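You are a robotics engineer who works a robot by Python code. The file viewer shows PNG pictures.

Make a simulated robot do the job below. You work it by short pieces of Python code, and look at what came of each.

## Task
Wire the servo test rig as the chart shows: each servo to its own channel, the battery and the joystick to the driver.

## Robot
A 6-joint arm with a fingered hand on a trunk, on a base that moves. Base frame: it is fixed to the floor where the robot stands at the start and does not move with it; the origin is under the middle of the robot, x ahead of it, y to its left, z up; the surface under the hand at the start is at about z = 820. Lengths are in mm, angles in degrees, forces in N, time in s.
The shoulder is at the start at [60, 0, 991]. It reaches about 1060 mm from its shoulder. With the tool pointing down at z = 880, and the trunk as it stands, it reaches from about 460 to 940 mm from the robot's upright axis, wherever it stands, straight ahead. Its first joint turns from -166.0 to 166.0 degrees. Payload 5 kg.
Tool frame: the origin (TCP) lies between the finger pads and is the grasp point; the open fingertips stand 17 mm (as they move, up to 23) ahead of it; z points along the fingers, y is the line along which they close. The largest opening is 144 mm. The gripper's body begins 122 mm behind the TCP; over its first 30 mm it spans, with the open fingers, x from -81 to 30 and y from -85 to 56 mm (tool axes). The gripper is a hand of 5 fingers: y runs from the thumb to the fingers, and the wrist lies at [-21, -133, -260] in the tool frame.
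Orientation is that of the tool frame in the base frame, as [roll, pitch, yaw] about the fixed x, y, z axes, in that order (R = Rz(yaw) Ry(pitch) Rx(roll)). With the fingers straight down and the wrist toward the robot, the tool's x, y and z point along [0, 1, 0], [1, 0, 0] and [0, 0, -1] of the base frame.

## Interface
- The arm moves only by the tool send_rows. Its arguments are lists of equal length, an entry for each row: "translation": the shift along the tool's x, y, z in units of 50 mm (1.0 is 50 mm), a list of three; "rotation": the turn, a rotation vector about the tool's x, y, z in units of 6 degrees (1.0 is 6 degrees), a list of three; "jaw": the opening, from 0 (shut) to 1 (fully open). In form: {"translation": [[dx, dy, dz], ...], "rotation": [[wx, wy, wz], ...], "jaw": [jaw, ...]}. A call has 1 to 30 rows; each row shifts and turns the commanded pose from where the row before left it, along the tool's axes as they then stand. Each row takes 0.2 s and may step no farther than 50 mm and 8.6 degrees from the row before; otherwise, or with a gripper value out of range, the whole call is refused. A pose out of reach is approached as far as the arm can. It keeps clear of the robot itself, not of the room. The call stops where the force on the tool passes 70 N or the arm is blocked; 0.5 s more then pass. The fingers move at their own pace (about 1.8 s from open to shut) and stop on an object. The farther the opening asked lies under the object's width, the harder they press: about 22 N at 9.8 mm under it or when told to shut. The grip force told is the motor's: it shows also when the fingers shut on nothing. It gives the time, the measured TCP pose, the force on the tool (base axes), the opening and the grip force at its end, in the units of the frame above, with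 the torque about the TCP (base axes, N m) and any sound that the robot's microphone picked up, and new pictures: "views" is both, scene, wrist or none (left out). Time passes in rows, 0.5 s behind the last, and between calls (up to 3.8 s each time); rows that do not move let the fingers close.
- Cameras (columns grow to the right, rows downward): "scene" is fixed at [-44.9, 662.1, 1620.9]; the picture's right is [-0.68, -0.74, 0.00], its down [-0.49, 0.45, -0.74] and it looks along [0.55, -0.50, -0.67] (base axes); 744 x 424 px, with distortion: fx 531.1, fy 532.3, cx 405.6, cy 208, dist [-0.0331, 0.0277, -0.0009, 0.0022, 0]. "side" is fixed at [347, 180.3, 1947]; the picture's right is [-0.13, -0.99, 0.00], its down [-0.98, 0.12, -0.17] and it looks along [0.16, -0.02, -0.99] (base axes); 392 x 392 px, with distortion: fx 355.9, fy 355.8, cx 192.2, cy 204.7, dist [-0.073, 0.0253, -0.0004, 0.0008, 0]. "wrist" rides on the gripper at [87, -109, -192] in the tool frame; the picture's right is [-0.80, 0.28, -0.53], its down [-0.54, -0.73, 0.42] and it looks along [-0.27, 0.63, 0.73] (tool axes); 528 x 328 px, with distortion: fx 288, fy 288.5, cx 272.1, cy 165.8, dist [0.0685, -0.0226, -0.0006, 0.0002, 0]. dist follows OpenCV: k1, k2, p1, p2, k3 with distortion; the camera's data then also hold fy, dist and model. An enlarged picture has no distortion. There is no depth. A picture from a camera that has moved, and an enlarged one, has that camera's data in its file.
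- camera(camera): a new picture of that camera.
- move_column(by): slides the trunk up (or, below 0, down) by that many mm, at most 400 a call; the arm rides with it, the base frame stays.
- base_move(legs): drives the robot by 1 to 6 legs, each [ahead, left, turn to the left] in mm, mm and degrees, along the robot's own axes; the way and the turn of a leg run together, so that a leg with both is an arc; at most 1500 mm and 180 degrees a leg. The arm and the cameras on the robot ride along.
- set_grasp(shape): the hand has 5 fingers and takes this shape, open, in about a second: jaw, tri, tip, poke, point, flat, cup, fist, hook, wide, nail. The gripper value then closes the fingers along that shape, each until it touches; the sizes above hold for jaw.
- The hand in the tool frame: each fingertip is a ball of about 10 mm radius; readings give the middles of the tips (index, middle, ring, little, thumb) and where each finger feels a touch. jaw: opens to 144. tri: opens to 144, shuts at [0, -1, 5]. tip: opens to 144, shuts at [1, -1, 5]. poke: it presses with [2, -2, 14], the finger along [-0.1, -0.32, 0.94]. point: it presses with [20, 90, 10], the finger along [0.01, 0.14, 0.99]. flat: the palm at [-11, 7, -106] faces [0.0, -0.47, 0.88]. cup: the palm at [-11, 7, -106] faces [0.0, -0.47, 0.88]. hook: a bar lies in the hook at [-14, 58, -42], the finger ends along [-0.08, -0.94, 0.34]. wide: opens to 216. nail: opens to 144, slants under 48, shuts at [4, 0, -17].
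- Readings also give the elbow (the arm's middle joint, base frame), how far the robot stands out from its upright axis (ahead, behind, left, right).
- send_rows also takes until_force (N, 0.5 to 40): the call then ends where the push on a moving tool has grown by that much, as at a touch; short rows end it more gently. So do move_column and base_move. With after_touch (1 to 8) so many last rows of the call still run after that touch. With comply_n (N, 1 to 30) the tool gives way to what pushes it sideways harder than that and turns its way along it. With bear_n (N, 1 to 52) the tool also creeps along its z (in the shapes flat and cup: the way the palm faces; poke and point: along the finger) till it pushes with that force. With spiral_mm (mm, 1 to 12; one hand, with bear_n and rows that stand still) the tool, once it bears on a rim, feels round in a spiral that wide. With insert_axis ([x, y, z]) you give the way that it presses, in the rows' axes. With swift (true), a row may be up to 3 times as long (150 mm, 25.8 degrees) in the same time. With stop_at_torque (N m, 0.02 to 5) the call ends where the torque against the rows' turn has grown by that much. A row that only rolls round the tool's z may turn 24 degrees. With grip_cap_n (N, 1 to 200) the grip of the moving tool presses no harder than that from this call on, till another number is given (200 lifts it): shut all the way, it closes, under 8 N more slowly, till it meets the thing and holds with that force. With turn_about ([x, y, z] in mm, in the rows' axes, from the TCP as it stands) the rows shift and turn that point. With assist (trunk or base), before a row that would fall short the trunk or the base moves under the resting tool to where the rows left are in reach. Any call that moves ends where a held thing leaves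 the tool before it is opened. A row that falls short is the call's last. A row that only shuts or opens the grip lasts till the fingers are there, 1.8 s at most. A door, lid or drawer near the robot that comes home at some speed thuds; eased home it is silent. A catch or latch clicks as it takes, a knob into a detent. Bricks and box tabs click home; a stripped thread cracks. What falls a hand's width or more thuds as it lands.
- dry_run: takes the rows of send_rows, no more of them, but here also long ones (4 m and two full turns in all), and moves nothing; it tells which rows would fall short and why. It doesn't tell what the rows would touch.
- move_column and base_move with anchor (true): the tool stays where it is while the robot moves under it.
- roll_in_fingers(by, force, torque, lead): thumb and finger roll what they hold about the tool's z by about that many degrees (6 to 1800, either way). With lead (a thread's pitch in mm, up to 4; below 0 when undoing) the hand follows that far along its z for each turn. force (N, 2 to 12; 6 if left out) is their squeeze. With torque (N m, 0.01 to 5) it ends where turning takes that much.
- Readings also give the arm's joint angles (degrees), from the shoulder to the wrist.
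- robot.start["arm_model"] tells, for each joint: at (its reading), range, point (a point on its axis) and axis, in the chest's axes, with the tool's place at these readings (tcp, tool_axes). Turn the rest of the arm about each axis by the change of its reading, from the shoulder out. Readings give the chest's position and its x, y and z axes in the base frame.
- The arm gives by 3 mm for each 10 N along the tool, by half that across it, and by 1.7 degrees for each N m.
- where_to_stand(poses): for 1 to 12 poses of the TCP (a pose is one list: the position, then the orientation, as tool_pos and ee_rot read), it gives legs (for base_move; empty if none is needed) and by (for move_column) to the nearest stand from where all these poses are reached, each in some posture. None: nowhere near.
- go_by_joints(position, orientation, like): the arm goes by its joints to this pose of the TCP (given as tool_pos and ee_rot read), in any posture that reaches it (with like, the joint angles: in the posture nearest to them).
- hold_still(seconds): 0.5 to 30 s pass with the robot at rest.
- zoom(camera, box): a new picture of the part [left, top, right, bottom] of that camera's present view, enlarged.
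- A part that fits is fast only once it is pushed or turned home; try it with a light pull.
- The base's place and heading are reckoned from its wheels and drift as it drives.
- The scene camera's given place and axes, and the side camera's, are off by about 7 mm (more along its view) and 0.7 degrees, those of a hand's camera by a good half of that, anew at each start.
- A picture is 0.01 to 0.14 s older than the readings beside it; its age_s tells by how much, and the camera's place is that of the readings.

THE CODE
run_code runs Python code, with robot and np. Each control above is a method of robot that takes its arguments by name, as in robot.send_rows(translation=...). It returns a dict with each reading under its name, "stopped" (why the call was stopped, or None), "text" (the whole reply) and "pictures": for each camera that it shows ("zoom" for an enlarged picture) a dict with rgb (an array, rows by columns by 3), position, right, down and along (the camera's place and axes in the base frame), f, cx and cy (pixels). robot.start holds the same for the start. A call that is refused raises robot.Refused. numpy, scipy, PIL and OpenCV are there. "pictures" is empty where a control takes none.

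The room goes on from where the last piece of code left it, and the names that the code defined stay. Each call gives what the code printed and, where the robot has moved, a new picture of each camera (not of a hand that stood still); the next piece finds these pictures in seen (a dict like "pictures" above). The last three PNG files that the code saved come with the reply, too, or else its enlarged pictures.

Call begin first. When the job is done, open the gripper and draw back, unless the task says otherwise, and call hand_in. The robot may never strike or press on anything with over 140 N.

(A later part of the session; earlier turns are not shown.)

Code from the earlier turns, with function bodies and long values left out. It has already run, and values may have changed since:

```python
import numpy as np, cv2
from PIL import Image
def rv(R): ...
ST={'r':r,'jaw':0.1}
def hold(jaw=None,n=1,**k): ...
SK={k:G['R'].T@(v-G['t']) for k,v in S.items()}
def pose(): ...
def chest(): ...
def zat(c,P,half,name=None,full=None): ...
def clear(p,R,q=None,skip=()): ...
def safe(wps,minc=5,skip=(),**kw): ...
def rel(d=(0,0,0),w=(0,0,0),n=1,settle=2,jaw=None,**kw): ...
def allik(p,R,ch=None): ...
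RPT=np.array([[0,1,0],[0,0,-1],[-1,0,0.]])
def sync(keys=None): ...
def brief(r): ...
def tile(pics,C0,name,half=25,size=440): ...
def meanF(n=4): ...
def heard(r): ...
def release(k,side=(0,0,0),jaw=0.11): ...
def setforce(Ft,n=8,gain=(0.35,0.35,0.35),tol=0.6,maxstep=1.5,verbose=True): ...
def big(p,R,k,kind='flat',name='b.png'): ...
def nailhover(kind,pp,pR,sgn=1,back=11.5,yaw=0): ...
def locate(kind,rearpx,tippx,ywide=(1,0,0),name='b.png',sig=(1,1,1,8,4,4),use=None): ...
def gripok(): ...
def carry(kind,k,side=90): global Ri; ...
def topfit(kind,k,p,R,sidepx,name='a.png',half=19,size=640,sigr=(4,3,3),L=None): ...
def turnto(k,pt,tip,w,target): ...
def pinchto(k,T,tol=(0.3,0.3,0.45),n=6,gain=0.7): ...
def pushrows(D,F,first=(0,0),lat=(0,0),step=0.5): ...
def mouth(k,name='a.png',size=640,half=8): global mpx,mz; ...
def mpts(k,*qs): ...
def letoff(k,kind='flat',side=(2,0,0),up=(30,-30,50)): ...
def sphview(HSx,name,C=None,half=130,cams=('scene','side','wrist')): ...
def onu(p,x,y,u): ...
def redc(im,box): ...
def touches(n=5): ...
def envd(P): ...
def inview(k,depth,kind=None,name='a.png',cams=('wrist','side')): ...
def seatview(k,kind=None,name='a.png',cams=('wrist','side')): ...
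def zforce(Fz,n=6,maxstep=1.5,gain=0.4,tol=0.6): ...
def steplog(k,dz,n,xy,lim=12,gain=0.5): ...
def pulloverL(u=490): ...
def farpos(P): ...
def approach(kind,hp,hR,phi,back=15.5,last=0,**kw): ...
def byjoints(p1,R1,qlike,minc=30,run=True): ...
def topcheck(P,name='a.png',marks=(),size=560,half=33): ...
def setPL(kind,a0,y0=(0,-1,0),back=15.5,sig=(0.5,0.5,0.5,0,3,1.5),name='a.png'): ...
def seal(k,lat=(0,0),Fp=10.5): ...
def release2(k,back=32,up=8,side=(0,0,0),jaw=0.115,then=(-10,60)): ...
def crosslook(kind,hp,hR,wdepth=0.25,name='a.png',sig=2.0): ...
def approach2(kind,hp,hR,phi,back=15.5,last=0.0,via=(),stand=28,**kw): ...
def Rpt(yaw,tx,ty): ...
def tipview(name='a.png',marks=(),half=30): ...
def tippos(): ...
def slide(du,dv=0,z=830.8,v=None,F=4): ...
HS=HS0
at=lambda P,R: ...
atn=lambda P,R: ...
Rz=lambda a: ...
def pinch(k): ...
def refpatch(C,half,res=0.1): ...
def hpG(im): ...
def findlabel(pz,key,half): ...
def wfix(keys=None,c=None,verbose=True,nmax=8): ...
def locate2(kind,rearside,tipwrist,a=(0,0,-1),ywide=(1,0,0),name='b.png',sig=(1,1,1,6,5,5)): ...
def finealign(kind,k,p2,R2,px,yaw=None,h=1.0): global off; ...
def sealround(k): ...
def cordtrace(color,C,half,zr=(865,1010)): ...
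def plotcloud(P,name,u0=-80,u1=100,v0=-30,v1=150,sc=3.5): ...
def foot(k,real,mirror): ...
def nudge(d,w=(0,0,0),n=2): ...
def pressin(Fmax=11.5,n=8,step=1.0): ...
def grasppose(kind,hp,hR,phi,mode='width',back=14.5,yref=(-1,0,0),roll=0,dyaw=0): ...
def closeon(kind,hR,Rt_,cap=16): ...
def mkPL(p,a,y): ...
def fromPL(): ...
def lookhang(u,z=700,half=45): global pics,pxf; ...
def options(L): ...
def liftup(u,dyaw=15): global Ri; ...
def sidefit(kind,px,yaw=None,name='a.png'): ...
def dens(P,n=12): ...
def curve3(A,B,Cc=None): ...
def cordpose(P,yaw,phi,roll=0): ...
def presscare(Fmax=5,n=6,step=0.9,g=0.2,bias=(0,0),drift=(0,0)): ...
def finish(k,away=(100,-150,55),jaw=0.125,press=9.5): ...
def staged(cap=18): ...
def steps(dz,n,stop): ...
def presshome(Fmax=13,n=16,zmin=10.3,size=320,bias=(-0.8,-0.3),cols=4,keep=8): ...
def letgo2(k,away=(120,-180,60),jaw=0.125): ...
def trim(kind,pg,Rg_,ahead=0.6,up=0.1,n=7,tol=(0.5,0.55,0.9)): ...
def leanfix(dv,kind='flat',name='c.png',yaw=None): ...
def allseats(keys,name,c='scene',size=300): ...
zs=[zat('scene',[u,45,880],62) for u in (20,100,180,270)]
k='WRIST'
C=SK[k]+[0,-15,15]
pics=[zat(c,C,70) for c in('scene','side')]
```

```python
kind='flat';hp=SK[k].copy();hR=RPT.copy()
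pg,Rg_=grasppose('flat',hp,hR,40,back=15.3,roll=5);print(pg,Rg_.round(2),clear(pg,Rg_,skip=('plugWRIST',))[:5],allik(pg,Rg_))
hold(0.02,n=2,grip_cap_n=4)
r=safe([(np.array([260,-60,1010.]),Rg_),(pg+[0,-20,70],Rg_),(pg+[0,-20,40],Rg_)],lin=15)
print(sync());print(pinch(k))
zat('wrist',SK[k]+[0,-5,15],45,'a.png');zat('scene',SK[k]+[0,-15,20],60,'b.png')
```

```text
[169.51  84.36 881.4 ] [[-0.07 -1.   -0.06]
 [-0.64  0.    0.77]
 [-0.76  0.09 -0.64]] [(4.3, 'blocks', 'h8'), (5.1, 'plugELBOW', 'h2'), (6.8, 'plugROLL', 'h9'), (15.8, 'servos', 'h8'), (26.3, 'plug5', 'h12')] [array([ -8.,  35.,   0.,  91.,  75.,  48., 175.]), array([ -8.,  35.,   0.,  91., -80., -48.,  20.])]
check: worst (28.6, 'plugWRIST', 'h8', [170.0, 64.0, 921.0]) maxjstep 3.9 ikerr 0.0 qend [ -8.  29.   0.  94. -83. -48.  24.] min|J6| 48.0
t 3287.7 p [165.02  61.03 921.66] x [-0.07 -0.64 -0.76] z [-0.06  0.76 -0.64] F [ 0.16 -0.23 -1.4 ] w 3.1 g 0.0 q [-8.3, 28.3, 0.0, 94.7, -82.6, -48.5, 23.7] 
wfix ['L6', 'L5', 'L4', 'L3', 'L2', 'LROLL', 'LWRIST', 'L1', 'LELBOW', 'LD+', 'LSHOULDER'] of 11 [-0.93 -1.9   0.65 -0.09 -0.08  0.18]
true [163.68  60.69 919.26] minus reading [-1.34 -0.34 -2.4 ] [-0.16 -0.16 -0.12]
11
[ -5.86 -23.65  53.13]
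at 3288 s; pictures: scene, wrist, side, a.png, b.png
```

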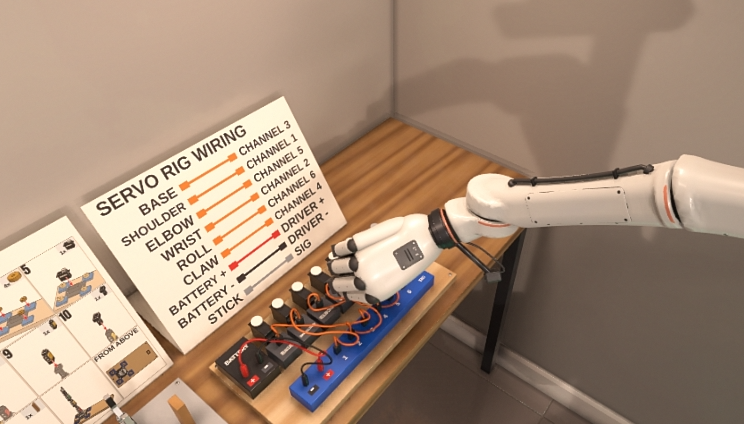

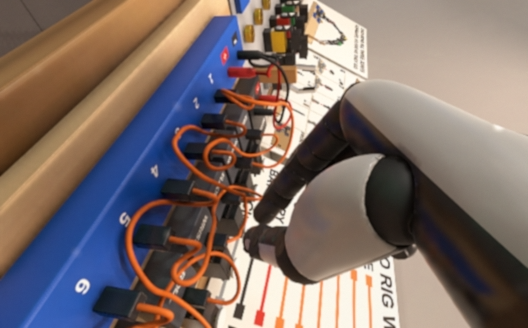

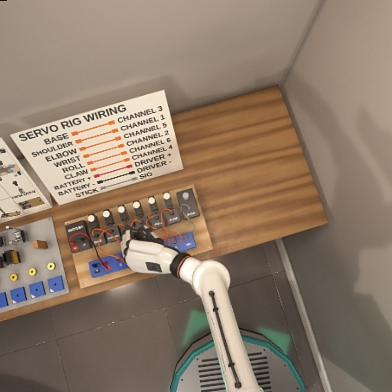

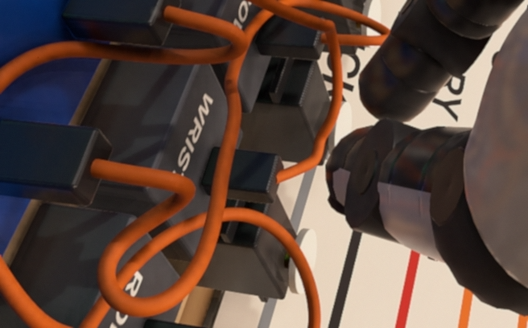

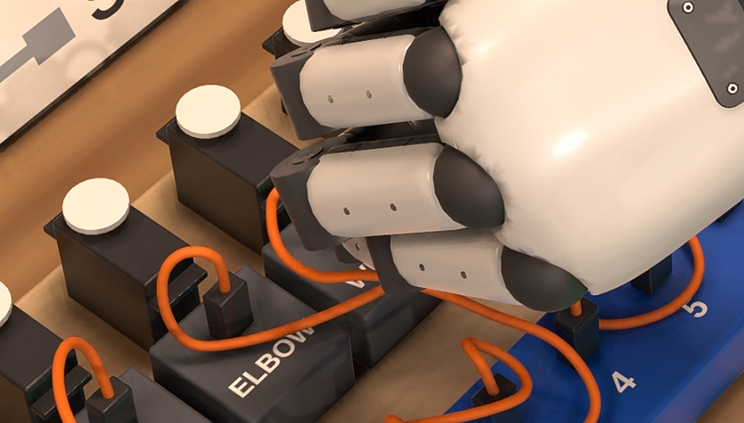

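```python
hold(n=3);print(pinch(k),rv(pose()[1]@Rg_.T))
c=pinch(k);r=rel(np.array([-0.5,-20,40])-c,n=5,until_force=2.5);brief(r)
c=pinch(k);print(c);r=rel(np.array([-0.5,-20,17.5])-c,n=12,until_force=2.5);brief(r)
print(pinch(k),meanF(3))
zat('wrist',SK[k]+[0,-5,15],40,'a.png');zat('scene',SK[k]+[0,-15,20],60,'b.png');zat('side',SK[k]+[0,0,20],55,'c.png')
```

```text
[ -5.84 -23.78  53.95] [-0.24 -0.01  0.01]
z 903.6 p [170.67  64.16] F [-1.2 -0.5  0.5] w 3.1 g 0.1 touch None | None | ['mean force: [0.06, -0.39, 0.02]']
[  0.82 -19.64  39.55]
z 881.7 p [169.96  64.78] F [0.1  0.59 0.4 ] w 3.1 g 0.0 touch None | None | ['mean force: [-0.13, -0.13, -0.08]']
[  0.48 -17.67  18.08] [ 0.24 -0.12 -0.04]
at 3294 s; pictures: scene, wrist, side, a.png, b.png, c.png
```

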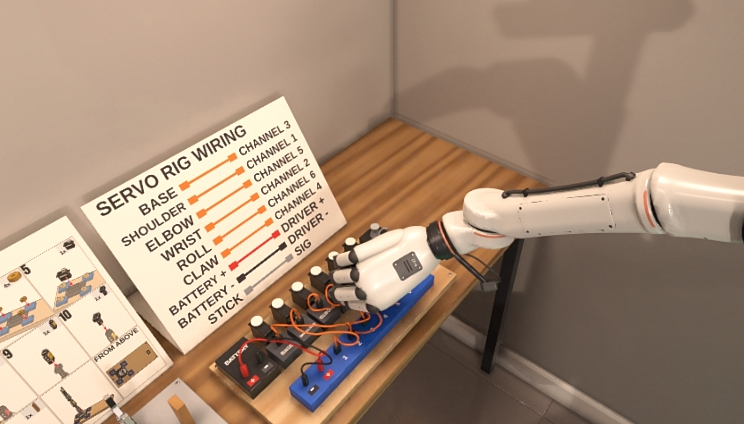

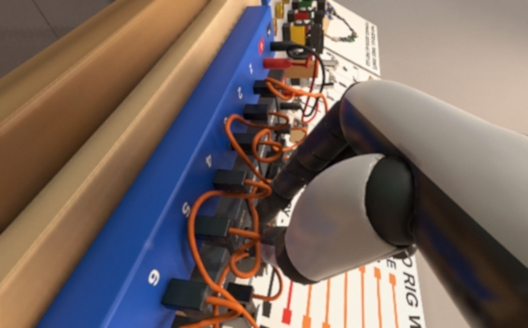

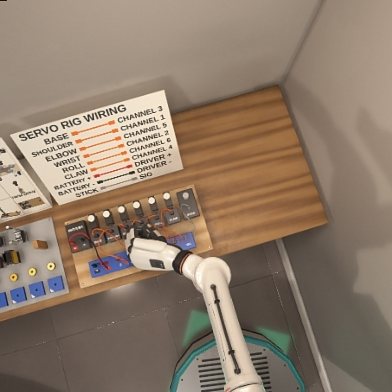

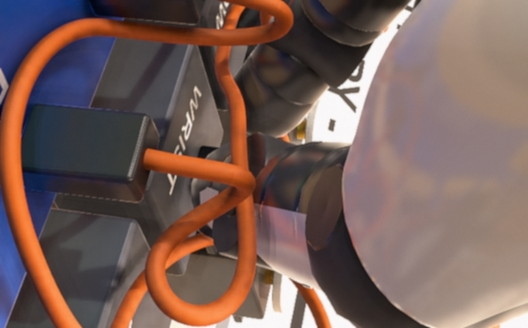

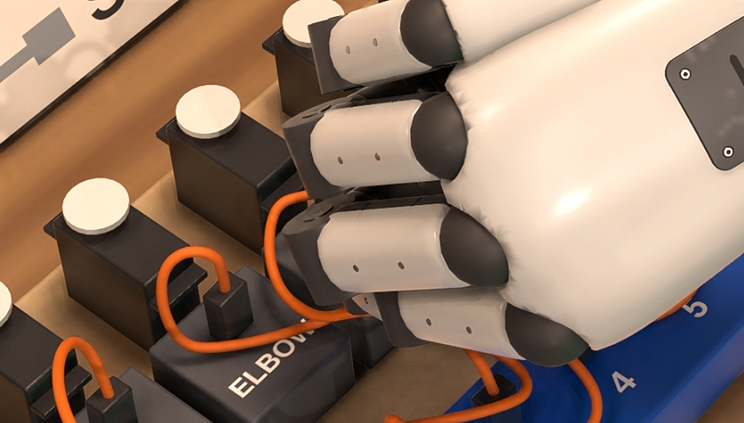

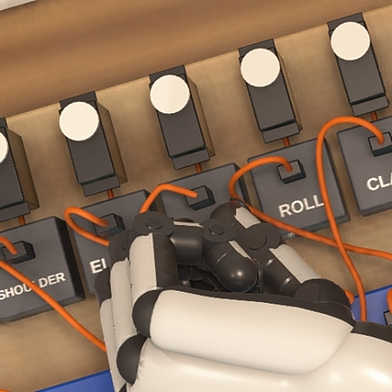

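```python
r=hold(0.125,n=4);brief(r);print(r['fingertips'])
r=rel([-0.8,6,-0.8],n=6,until_force=2.0);brief(r);print(pinch(k))
topcheck(SK[k]+[0,0,15.3],half=40)
```

```text
z 881.7 p [169.96  64.78] F [-0.56 -0.31 -0.2 ] w 15.6 g 0.0 touch None | None | ['mean force: [0.26, 0.13, -0.16]']
[[0.9, 17.5, 6.6], [-11.9, -5.3, -67.0], [-34.6, -10.3, -78.1], [-51.2, -12.3, -86.6], [0.2, -19.9, 4.2]]
z 880.4 p [170.42  73.33] F [-0.3   0.05 -0.1 ] w 15.6 g 0.0 touch None | None | ['mean force: [0.01, 0.3, 0.02]']
[ -0.48 -11.25  16.45]
target in tool (reading) [-6.95 -0.22 12.32]
at 3297 s; pictures: scene, wrist, side, a.png
```

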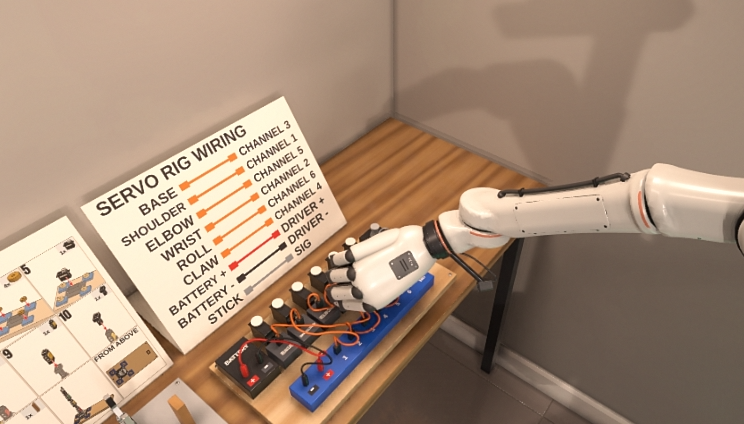

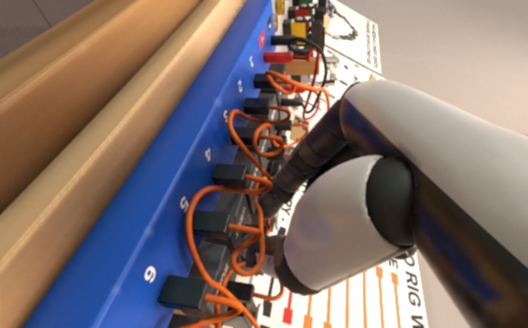

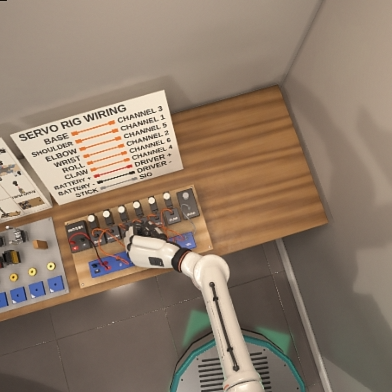

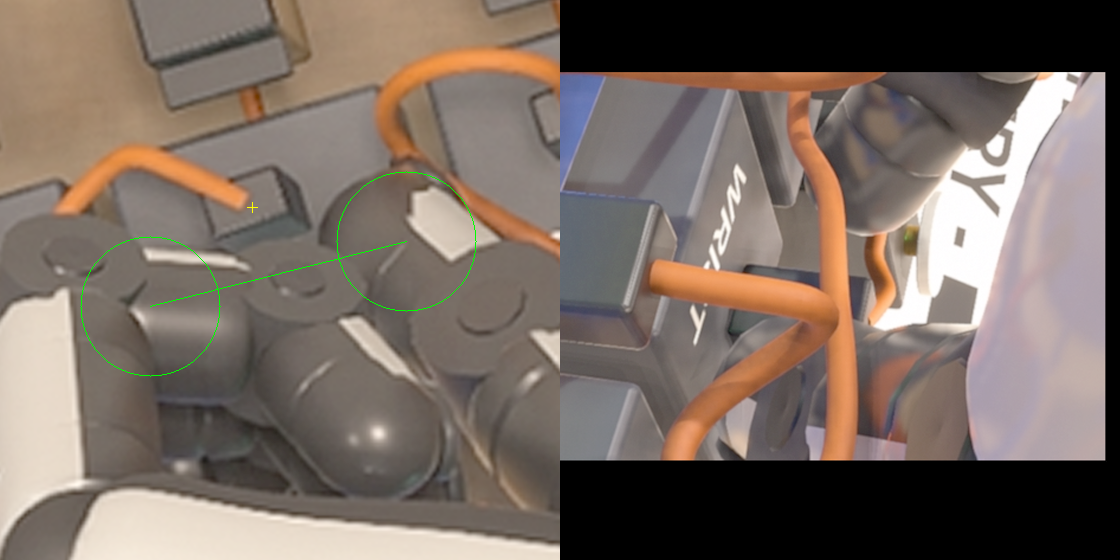

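```python
c=pinch(k);r=rel(np.array([0.3,-1.0,15.6])-c,n=10,until_force=2.0);brief(r)
pinchto(k,[0.6,0.4,15.4],tol=(0.45,0.4,0.55));print(meanF(3),ST['r']['touch'])
topcheck(SK[k]+[0,0,15.3],half=33)
```

```text
z 881.1 p [172.95  82.13] F [ 0.26 -0.25  1.3 ] w 15.6 g 0.1 touch None | None | ['mean force: [0.08, 0.22, 0.21]']
pinchto [[1.42, -2.5, 16.76], [0.9, -0.87, 15.33], [0.43, 0.51, 15.06]]
Traceback (most recent call last):
  File "code506", line 2, in <module>
    pinchto(k,[0.6,0.4,15.4],tol=(0.45,0.4,0.55));print(meanF(3),ST['r']['touch'])
                                                                 ~~~~~~~^^^^^^^^^
KeyError: 'touch'
at 3302 s; pictures: scene, wrist, side, 15706_zoom.png, 15707_zoom.png, 15708_zoom.png
```

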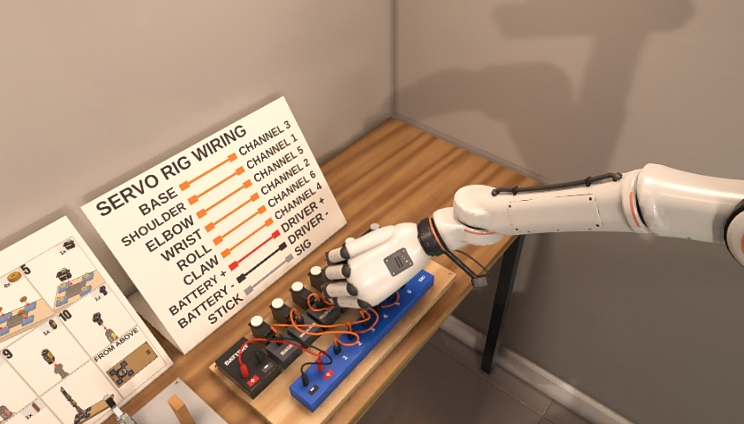

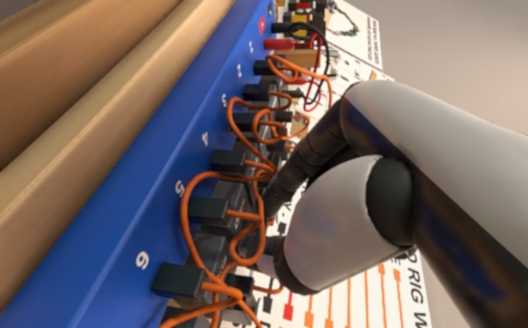

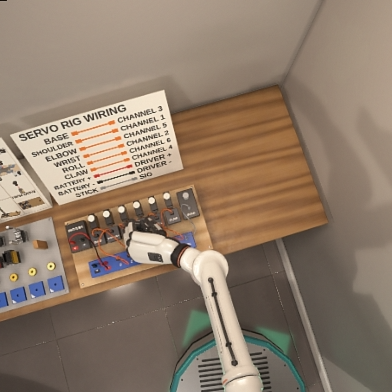

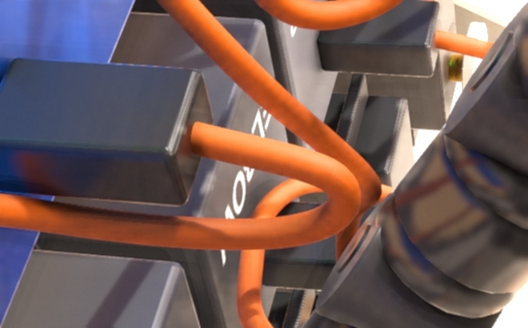

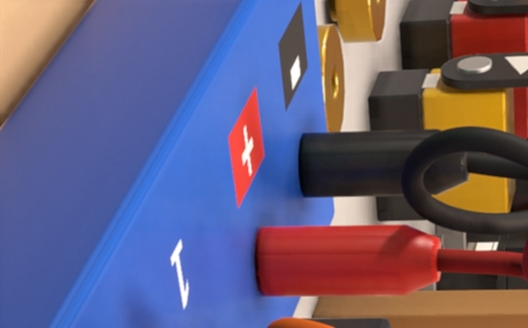

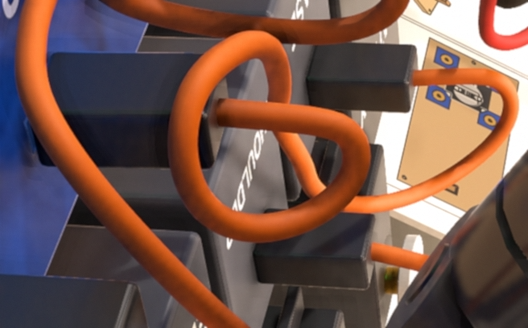

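```python
print(pinch(k),meanF(3))
topcheck(SK[k]+[0,0,15.3],half=33);mouth(k,'c.png',half=12)
```

```text
[ 0.42  0.4  15.01] [ 0.52  0.09 -0.21]
target in tool (reading) [-0.66  0.4   3.54]
at 3303 s; pictures: scene, wrist, side, a.png, c.png
```

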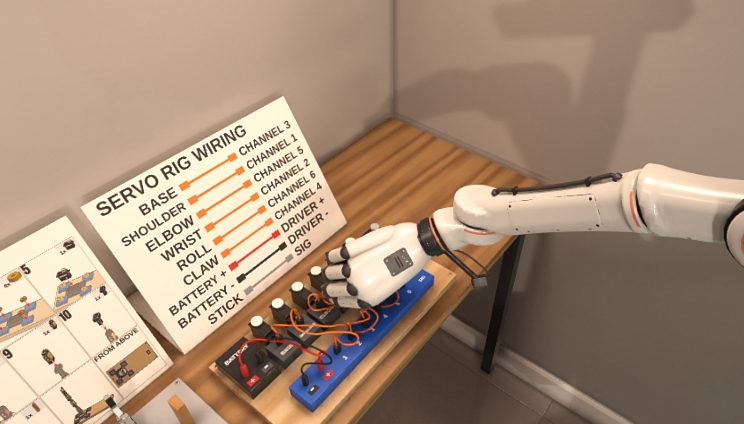

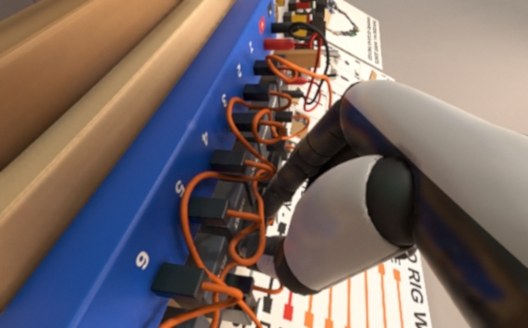

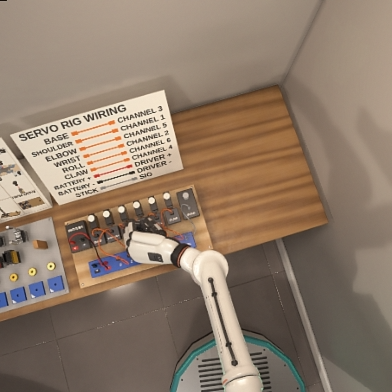

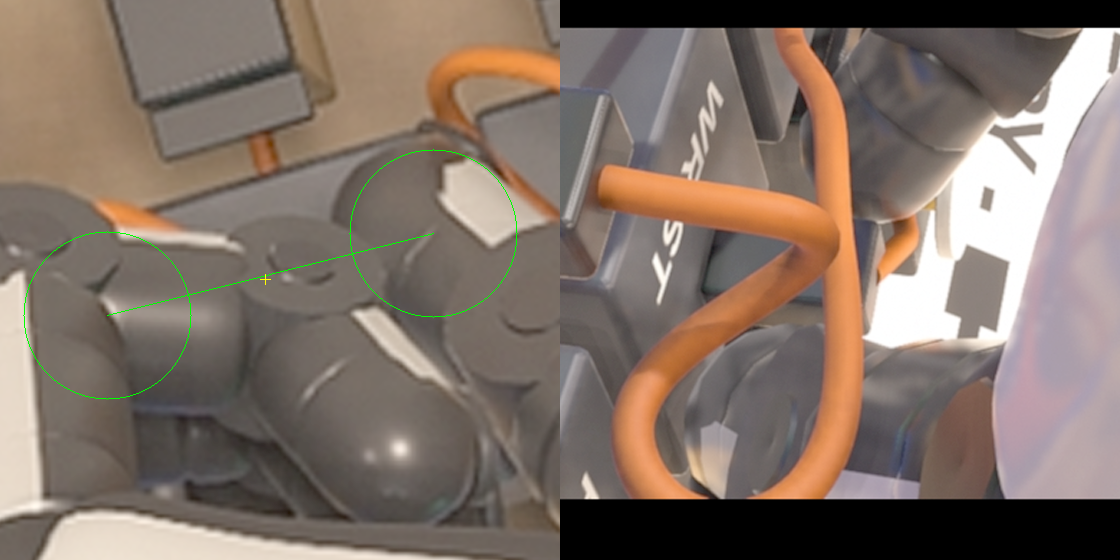

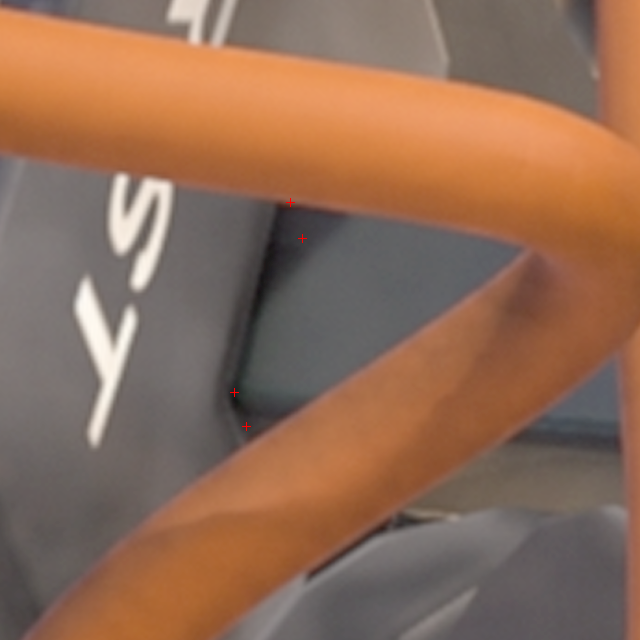

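```python
r=hold(0.088,n=3,grip_cap_n=4);brief(r)
if r['gripper_force']<2: r=hold(0.06,n=3,grip_cap_n=4);brief(r)
r=hold(0.0,n=3,grip_cap_n=10);brief(r);touches(3);print(meanF(3),pinch(k))
mouth(k,'c.png',half=12)
```

```text
z 879.4 p [170.76  84.13] F [-0.3  -0.56  0.6 ] w 12.9 g 0.0 touch [[-0.4, 5.6, 5.7], None, None, None, [0.9, -5.9, 3.4]] | None | ['mean force: [0.28, -0.4, 0.09]']
z 879.5 p [170.48  84.28] F [-0.68 -0.39  0.5 ] w 10.4 g 3.7 touch [[1.0, 4.9, 4.9], None, None, None, [0.8, -7.0, 4.2]] | None | ['mean force: [0.32, 0.23, 0.18]']
z 879.4 p [170.78  84.23] F [-0.64 -0.19  0.  ] w 9.7 g 10.3 touch [[0.6, 5.2, 5.3], None, None, None, [1.1, -8.0, 4.1]] | None | ['mean force: [0.01, 0.21, 0.39]']
touch idx [1.03 4.77 5.07] thumb [ 1.43 -7.07  4.13] centres [ 2.4 13.4  4.9] [ -0.3 -15.3   3.8] mid [ 1.23 -1.15  4.6 ]
[0.22 0.2  0.22] [ 0.37  0.5  14.92]
at 3308 s; pictures: scene, wrist, side, c.png
```

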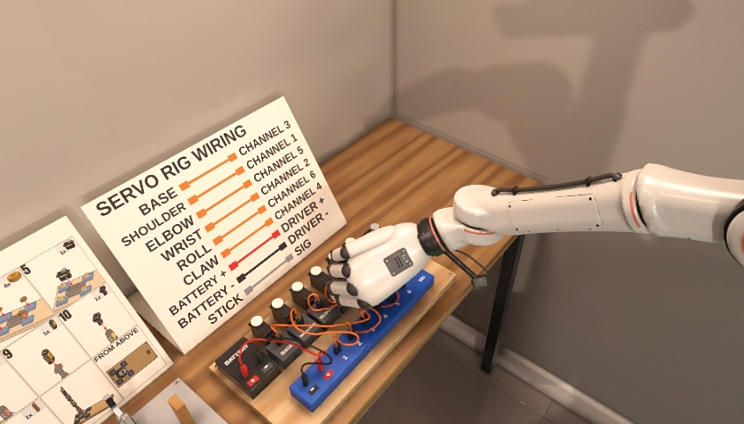

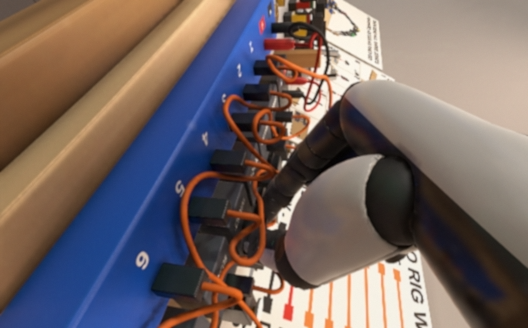

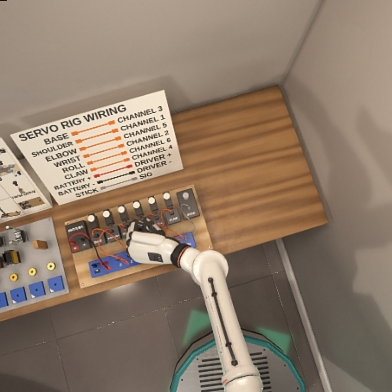

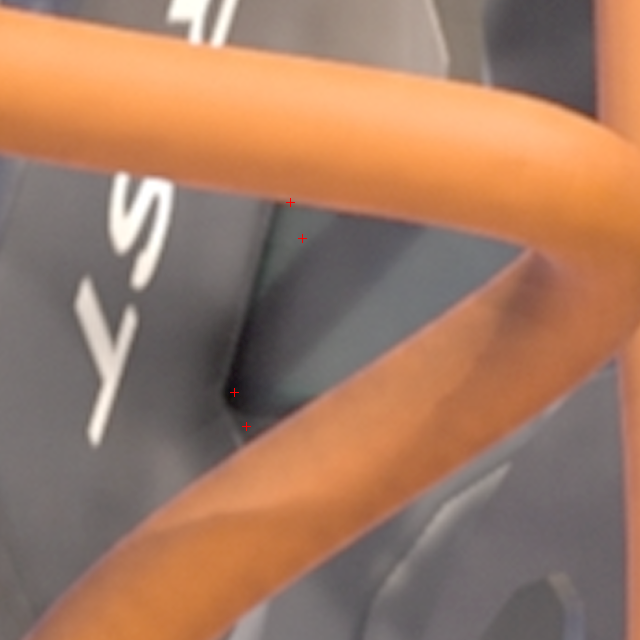

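```python
r=hold(0.0,n=3,grip_cap_n=17);brief(r);touches(2);print(meanF(4),pinch(k))
def film(dz,n,stop,name='c.png',size=300,cols=5,half=7,lat=False):
    ims=[];H=[]
    def shot(t):
        mouth(k,name,size=size,half=half);im=np.array(Image.open(name));cv2.putText(im,t,(4,20),0,0.6,(255,255,255),2);ims.append(im)
    F=meanF(3);shot('%.1fN'%F[2])
    for i in range(n):
        l=np.clip(0.2*F[:2],-0.4,0.4) if lat else np.zeros(2)
        r=rel([l[0],l[1],dz],settle=0);H+=heard(r);F=meanF(3);H+=heard(ST['r']);c=pinch(k)
        print(i,F.round(1),c.round(1),ST['r']['fingertips'][0],ST['r']['fingertips'][4],H);shot('%.1fN z%.1f'%(F[2],c[2]))
        if stop(F,c,H): break
    ims=ims[-15:]
    while len(ims)%cols: ims.append(ims[0]*0)
    Image.fromarray(np.vstack([np.hstack(ims[j:j+cols]) for j in range(0,len(ims),cols)])).save(name);return H
z0=pinch(k)[2]
film(0.5,9,lambda F,c,H:F[2]<-3 or c[2]>z0+2.0 or H)
```

```text
z 879.4 p [170.68  84.25] F [0.2  0.57 0.3 ] w 9.3 g 16.8 touch [[1.0, 6.2, 4.7], None, None, None, [0.7, -6.9, 4.1]] | None | ['mean force: [0.84, -0.4, 0.23]']
touch idx [1.45 6.   4.55] thumb [ 0.75 -6.    3.5 ] centres [ 1.9 11.8  4.5] [ -0.3 -15.3   3.8] mid [1.1  0.   4.03]
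[ 0.26  0.27 -0.19] [ 0.34  0.59 14.91]
0 [-1.7  1.2 -1.2] [ 1.4  0.3 15.4] [1.7, 12.9, 5.0] [1.2, -14.2, 5.0] []
1 [-1.8  1.1 -1.4] [ 1.4  0.3 15.4] [1.7, 12.9, 5.0] [1.2, -14.2, 5.0] []
2 [-1.8  1.2 -3.1] [ 1.6  0.4 15.7] [1.7, 12.9, 5.0] [1.2, -14.2, 5.0] []
at 3315 s; pictures: scene, wrist, side, c.png
```

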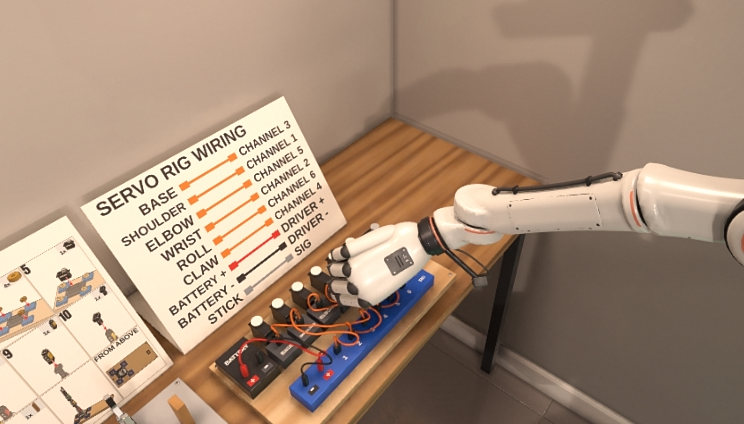

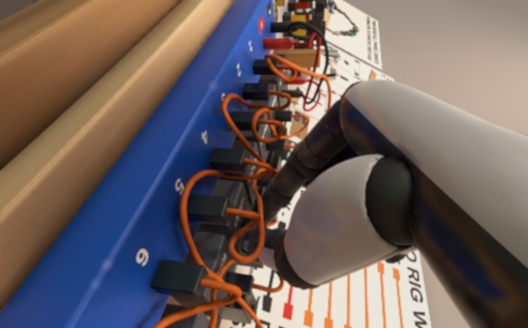

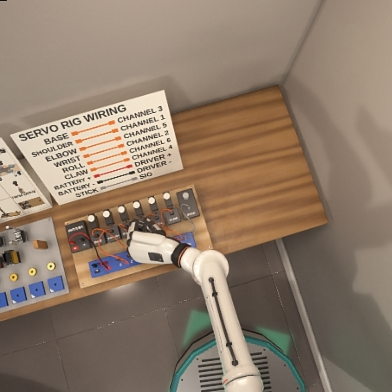

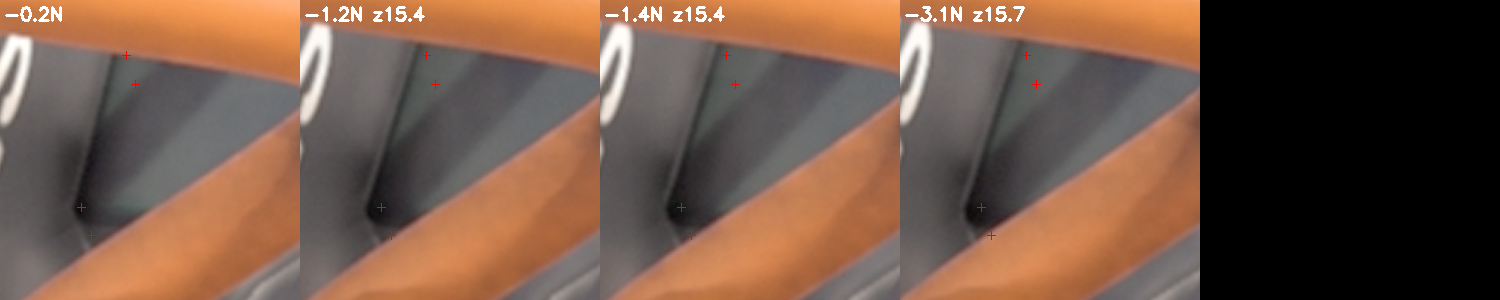

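```python
for i in range(4):
    F=meanF(3)
    if np.hypot(*F[:2])<0.8 and F[2]<-2.4: break
    r=rel([np.clip(0.35*F[0],-0.7,0.7),np.clip(0.3*F[1],-0.5,0.5),0.3 if F[2]>-2.4 else 0],settle=0);H=heard(r);F=meanF(3);c=pinch(k);print(F.round(1),c.round(1),H+heard(ST['r']))
    if c[2]>z0+2.2: break
mouth(k,'c.png',half=7,size=400)
```

```text
[-0.5  0.3 -4.3] [ 1.5  1.2 16. ] []
at 3317 s; pictures: scene, wrist, side, c.png
```

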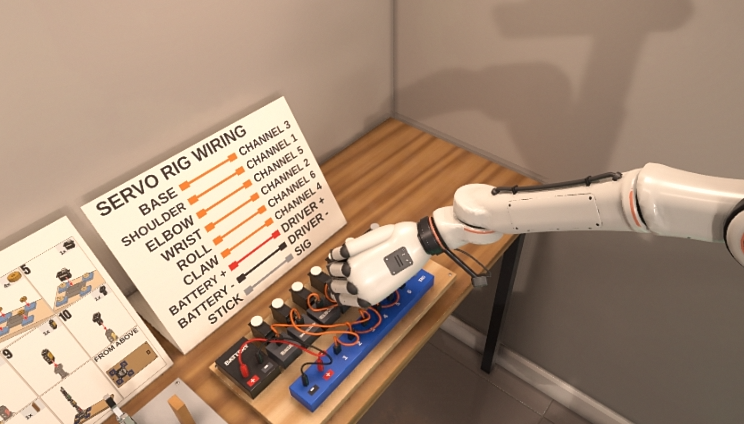

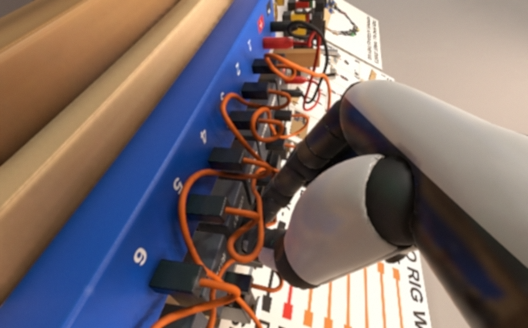

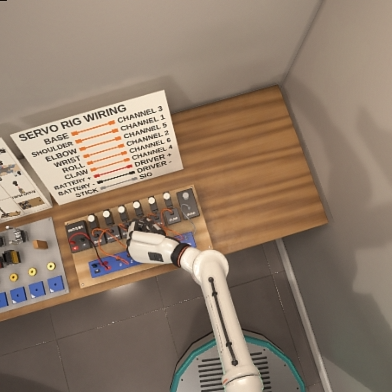

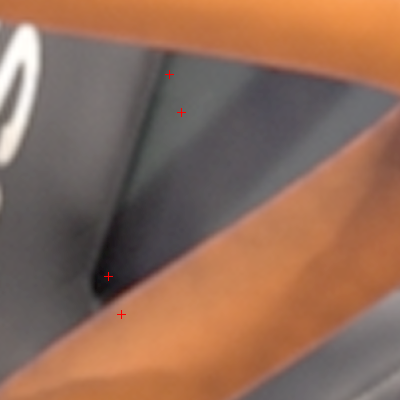

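```python
zforce(8,maxstep=1.8,n=8,tol=1.5);print(pinch(k),ST['r']['fingertips'][0])
zforce(2,maxstep=2.0,n=8,tol=1.0,gain=0.5)
r=rel([0,0,0.8],n=1,jaw=0.125,settle=2);brief(r);print(pinch(k))
r=rel([0,-16,4],n=8,settle=0,until_force=2.0);brief(r)
if not r['stopped'] or 'left the tool' in r['stopped']:
    r=rel([0,-4,20],n=8,settle=0,until_force=2.0);brief(r)
zat('wrist',SK[k]+[0,-5,15],45,'a.png');zat('scene',SK[k]+[0,-15,20],60,'b.png');zat('side',SK[k]+[0,0,20],55,'c.png')
```

```text
zforce 8 [[-0.7, 0.1, -4.3], [1.4, 0.5, -0.1], [-0.0, 0.7, 2.9], [0.1, -0.1, 3.9], [-0.6, -0.5, 6.7]] []
[ 0.23  0.75 13.88] [2.1, 13.2, 5.1]
zforce 2 [[-0.4, -0.9, 6.4], [-0.2, -0.2, 3.8], [-0.7, 0.5, 2.7]] []
z 877.4 p [170.08  83.74] F [ 1.56 -0.37  0.4 ] w 19.0 g 0.1 touch None | None | ['mean force: [-0.23, -1.04, 0.11]']
[ 0.77  0.2  13.05]
z 882.4 p [171.53  68.57] F [ 0.13  0.18 -0.4 ] w 18.3 g 0.1 touch None | None | []
z 900.9 p [170.15  65.87] F [-0.56  0.3   0.  ] w 18.3 g 0.2 touch None | None | []
at 3331 s; pictures: scene, wrist, side, a.png, b.png, c.png
```

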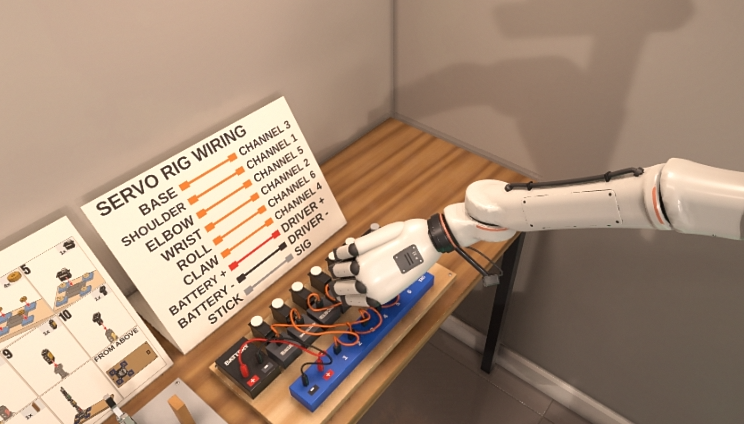

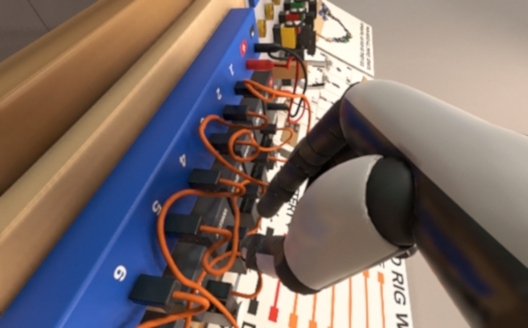

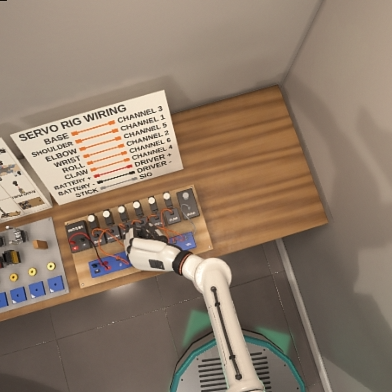

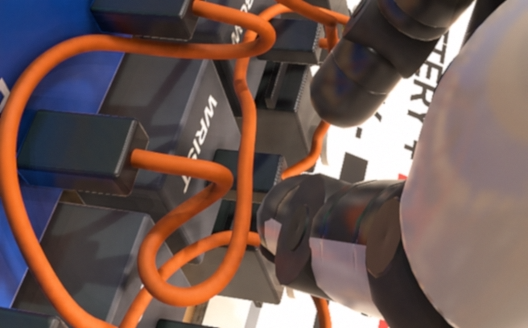

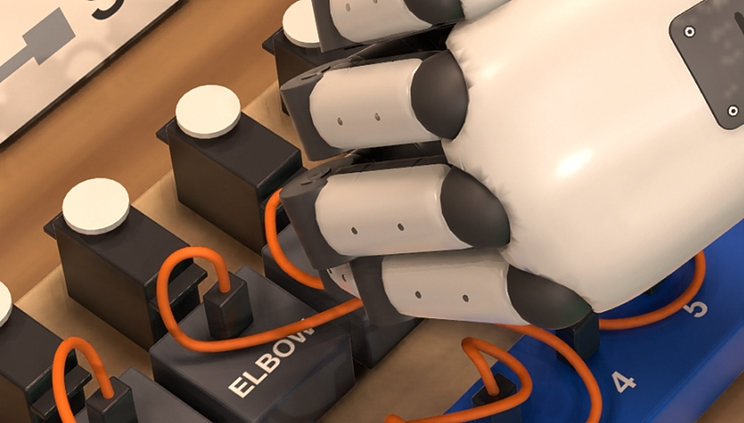

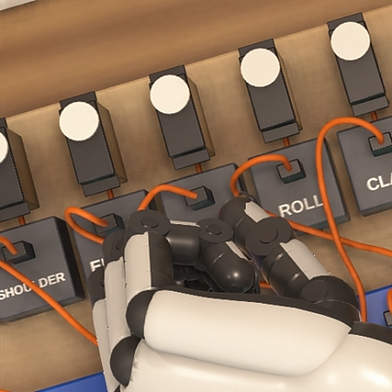

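```python
r=rel([0,-8,55],n=10,settle=0,until_force=2.5);brief(r)
if not r['stopped']:
    p,R=pose();r=safe([(p+[10,-20,50],R),(np.array([380,-190,1030.]),R)],lin=15,until_force=4)
    r=hold(0.6,n=6,grip_cap_n=200);brief(r)
    hold(n=10)
    allseats(['D-','D+','1','2','3','4','5','6','SIG'],'a.png')
    allseats(['B+','B-','BASE','SHOULDER','ELBOW','WRIST','ROLL','CLAW','STICK'],'b.png')
    A=np.vstack([np.array(Image.open(n)) for n in('a.png','b.png')]);Image.fromarray(A).save('d.png')
    zs=[zat('side',[u,45,880],75) for u in (15,135,255)]
    Image.fromarray(np.hstack([cv2.resize(z['rgb'],(620,620),interpolation=cv2.INTER_CUBIC) for z in zs])).save('e.png')
    zat('side',[130,270,960],210,'f.png')
```

```text
z 956.2 p [170.58  58.39] F [ 0.04 -0.92  0.6 ] w 18.3 g 0.0 touch None | None | []
check: worst (80.8, 'plugWRIST', 'h8', [174.0, 52.0, 973.0]) maxjstep 3.6 ikerr 0.0 qend [ 26.  -5.   0. 121. -87. -87.  36.] min|J6| 51.0
t 3349.4 p [ 378.28 -191.41 1031.36] x [-0.07 -0.64 -0.76] z [-0.06  0.77 -0.64] F [0.07 0.39 0.1 ] w 18.3 g 0.1 q [25.8, -5.8, 0.0, 121.1, -87.4, -85.9, 36.1] 
z 1031.5 p [ 378.25 -191.61] F [-0.87 -0.36 -0.3 ] w 86.1 g 0.1 touch None | None | ['mean force: [0.0, -0.07, 0.02]']
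at 3354 s; pictures: scene, wrist, side, d.png, e.png, f.png
```

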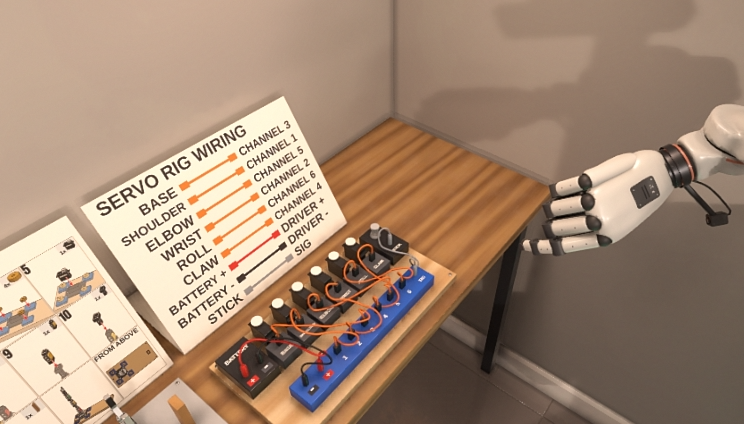

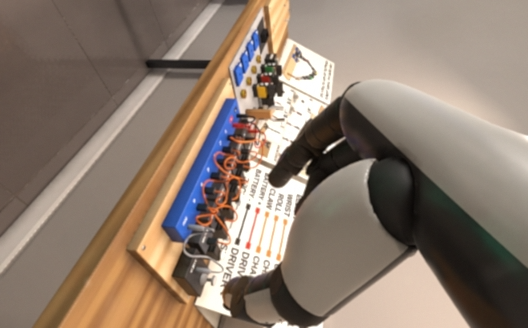

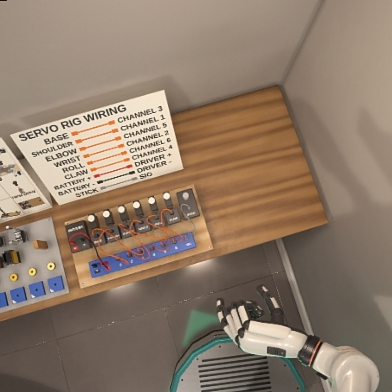

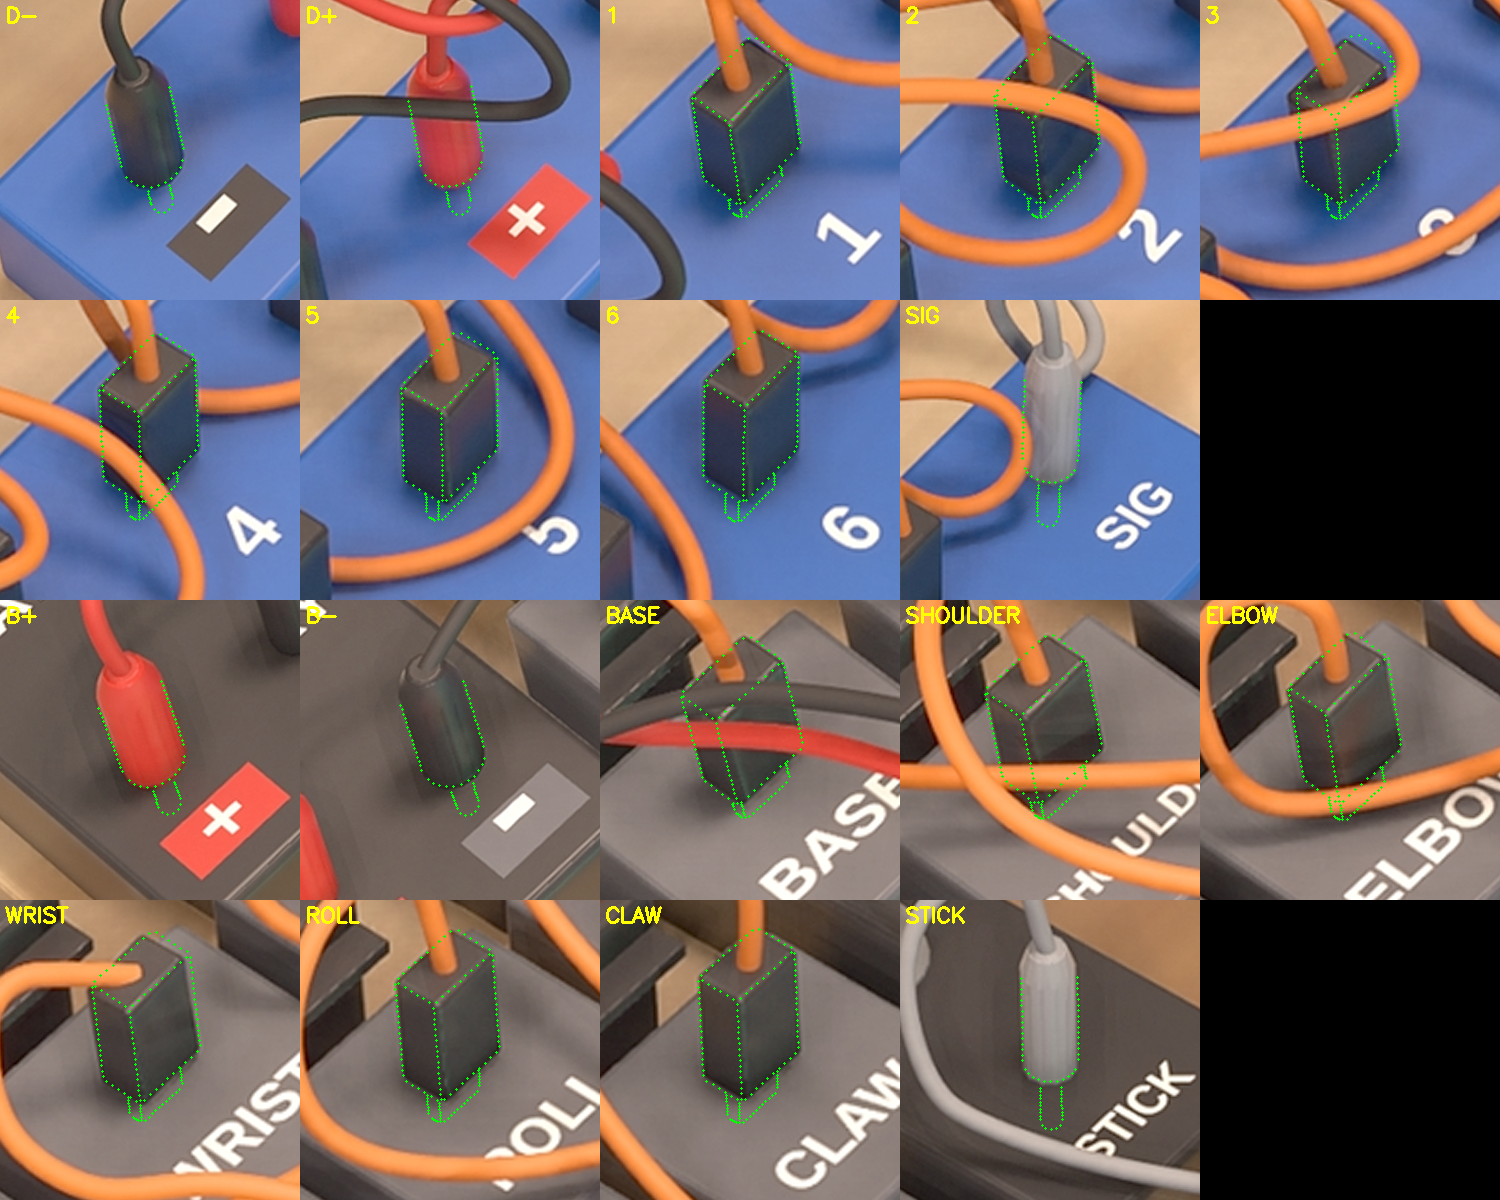

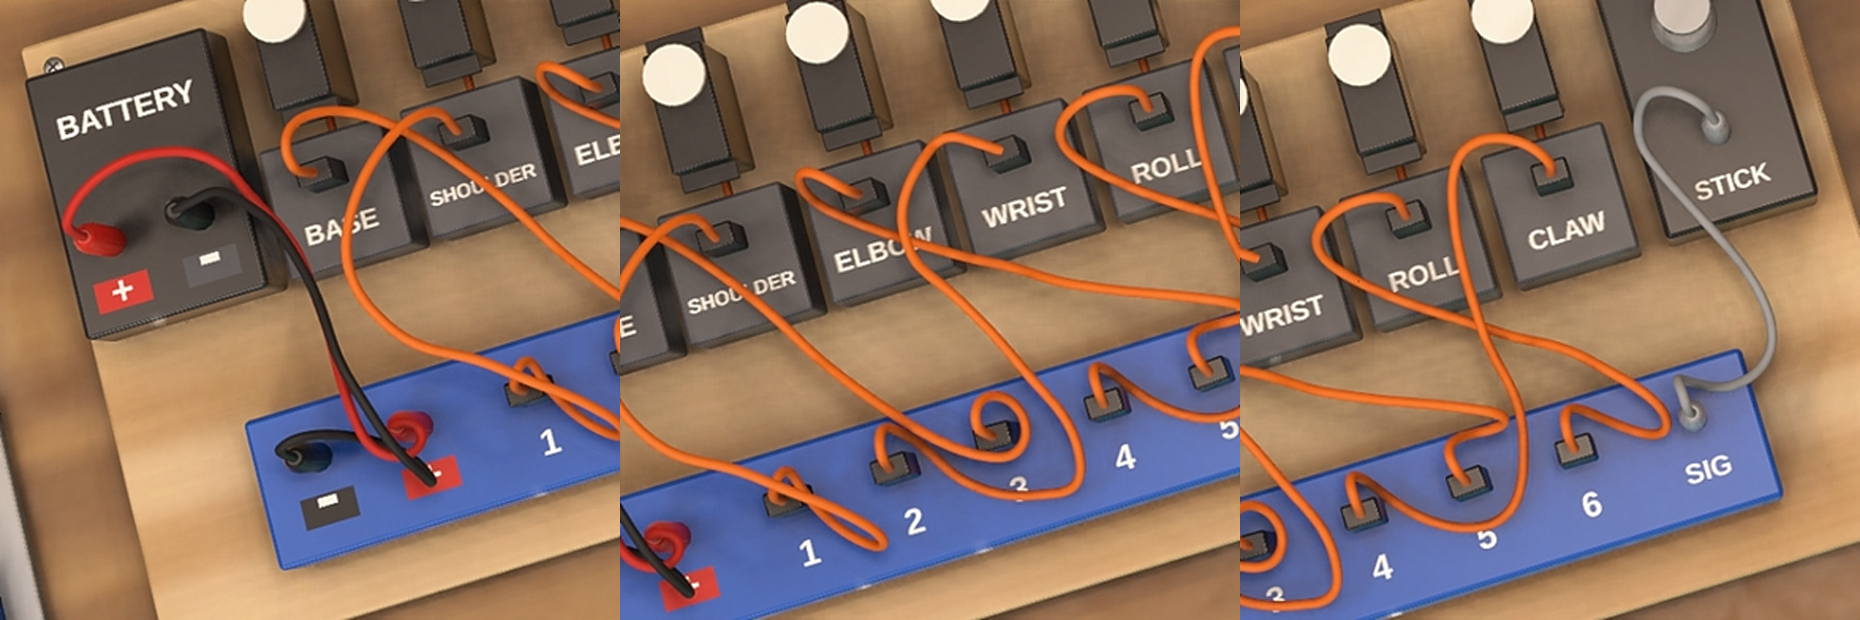

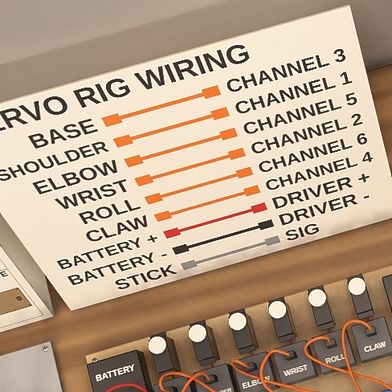

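Request:
hand_in()

```text
Handed in.
```

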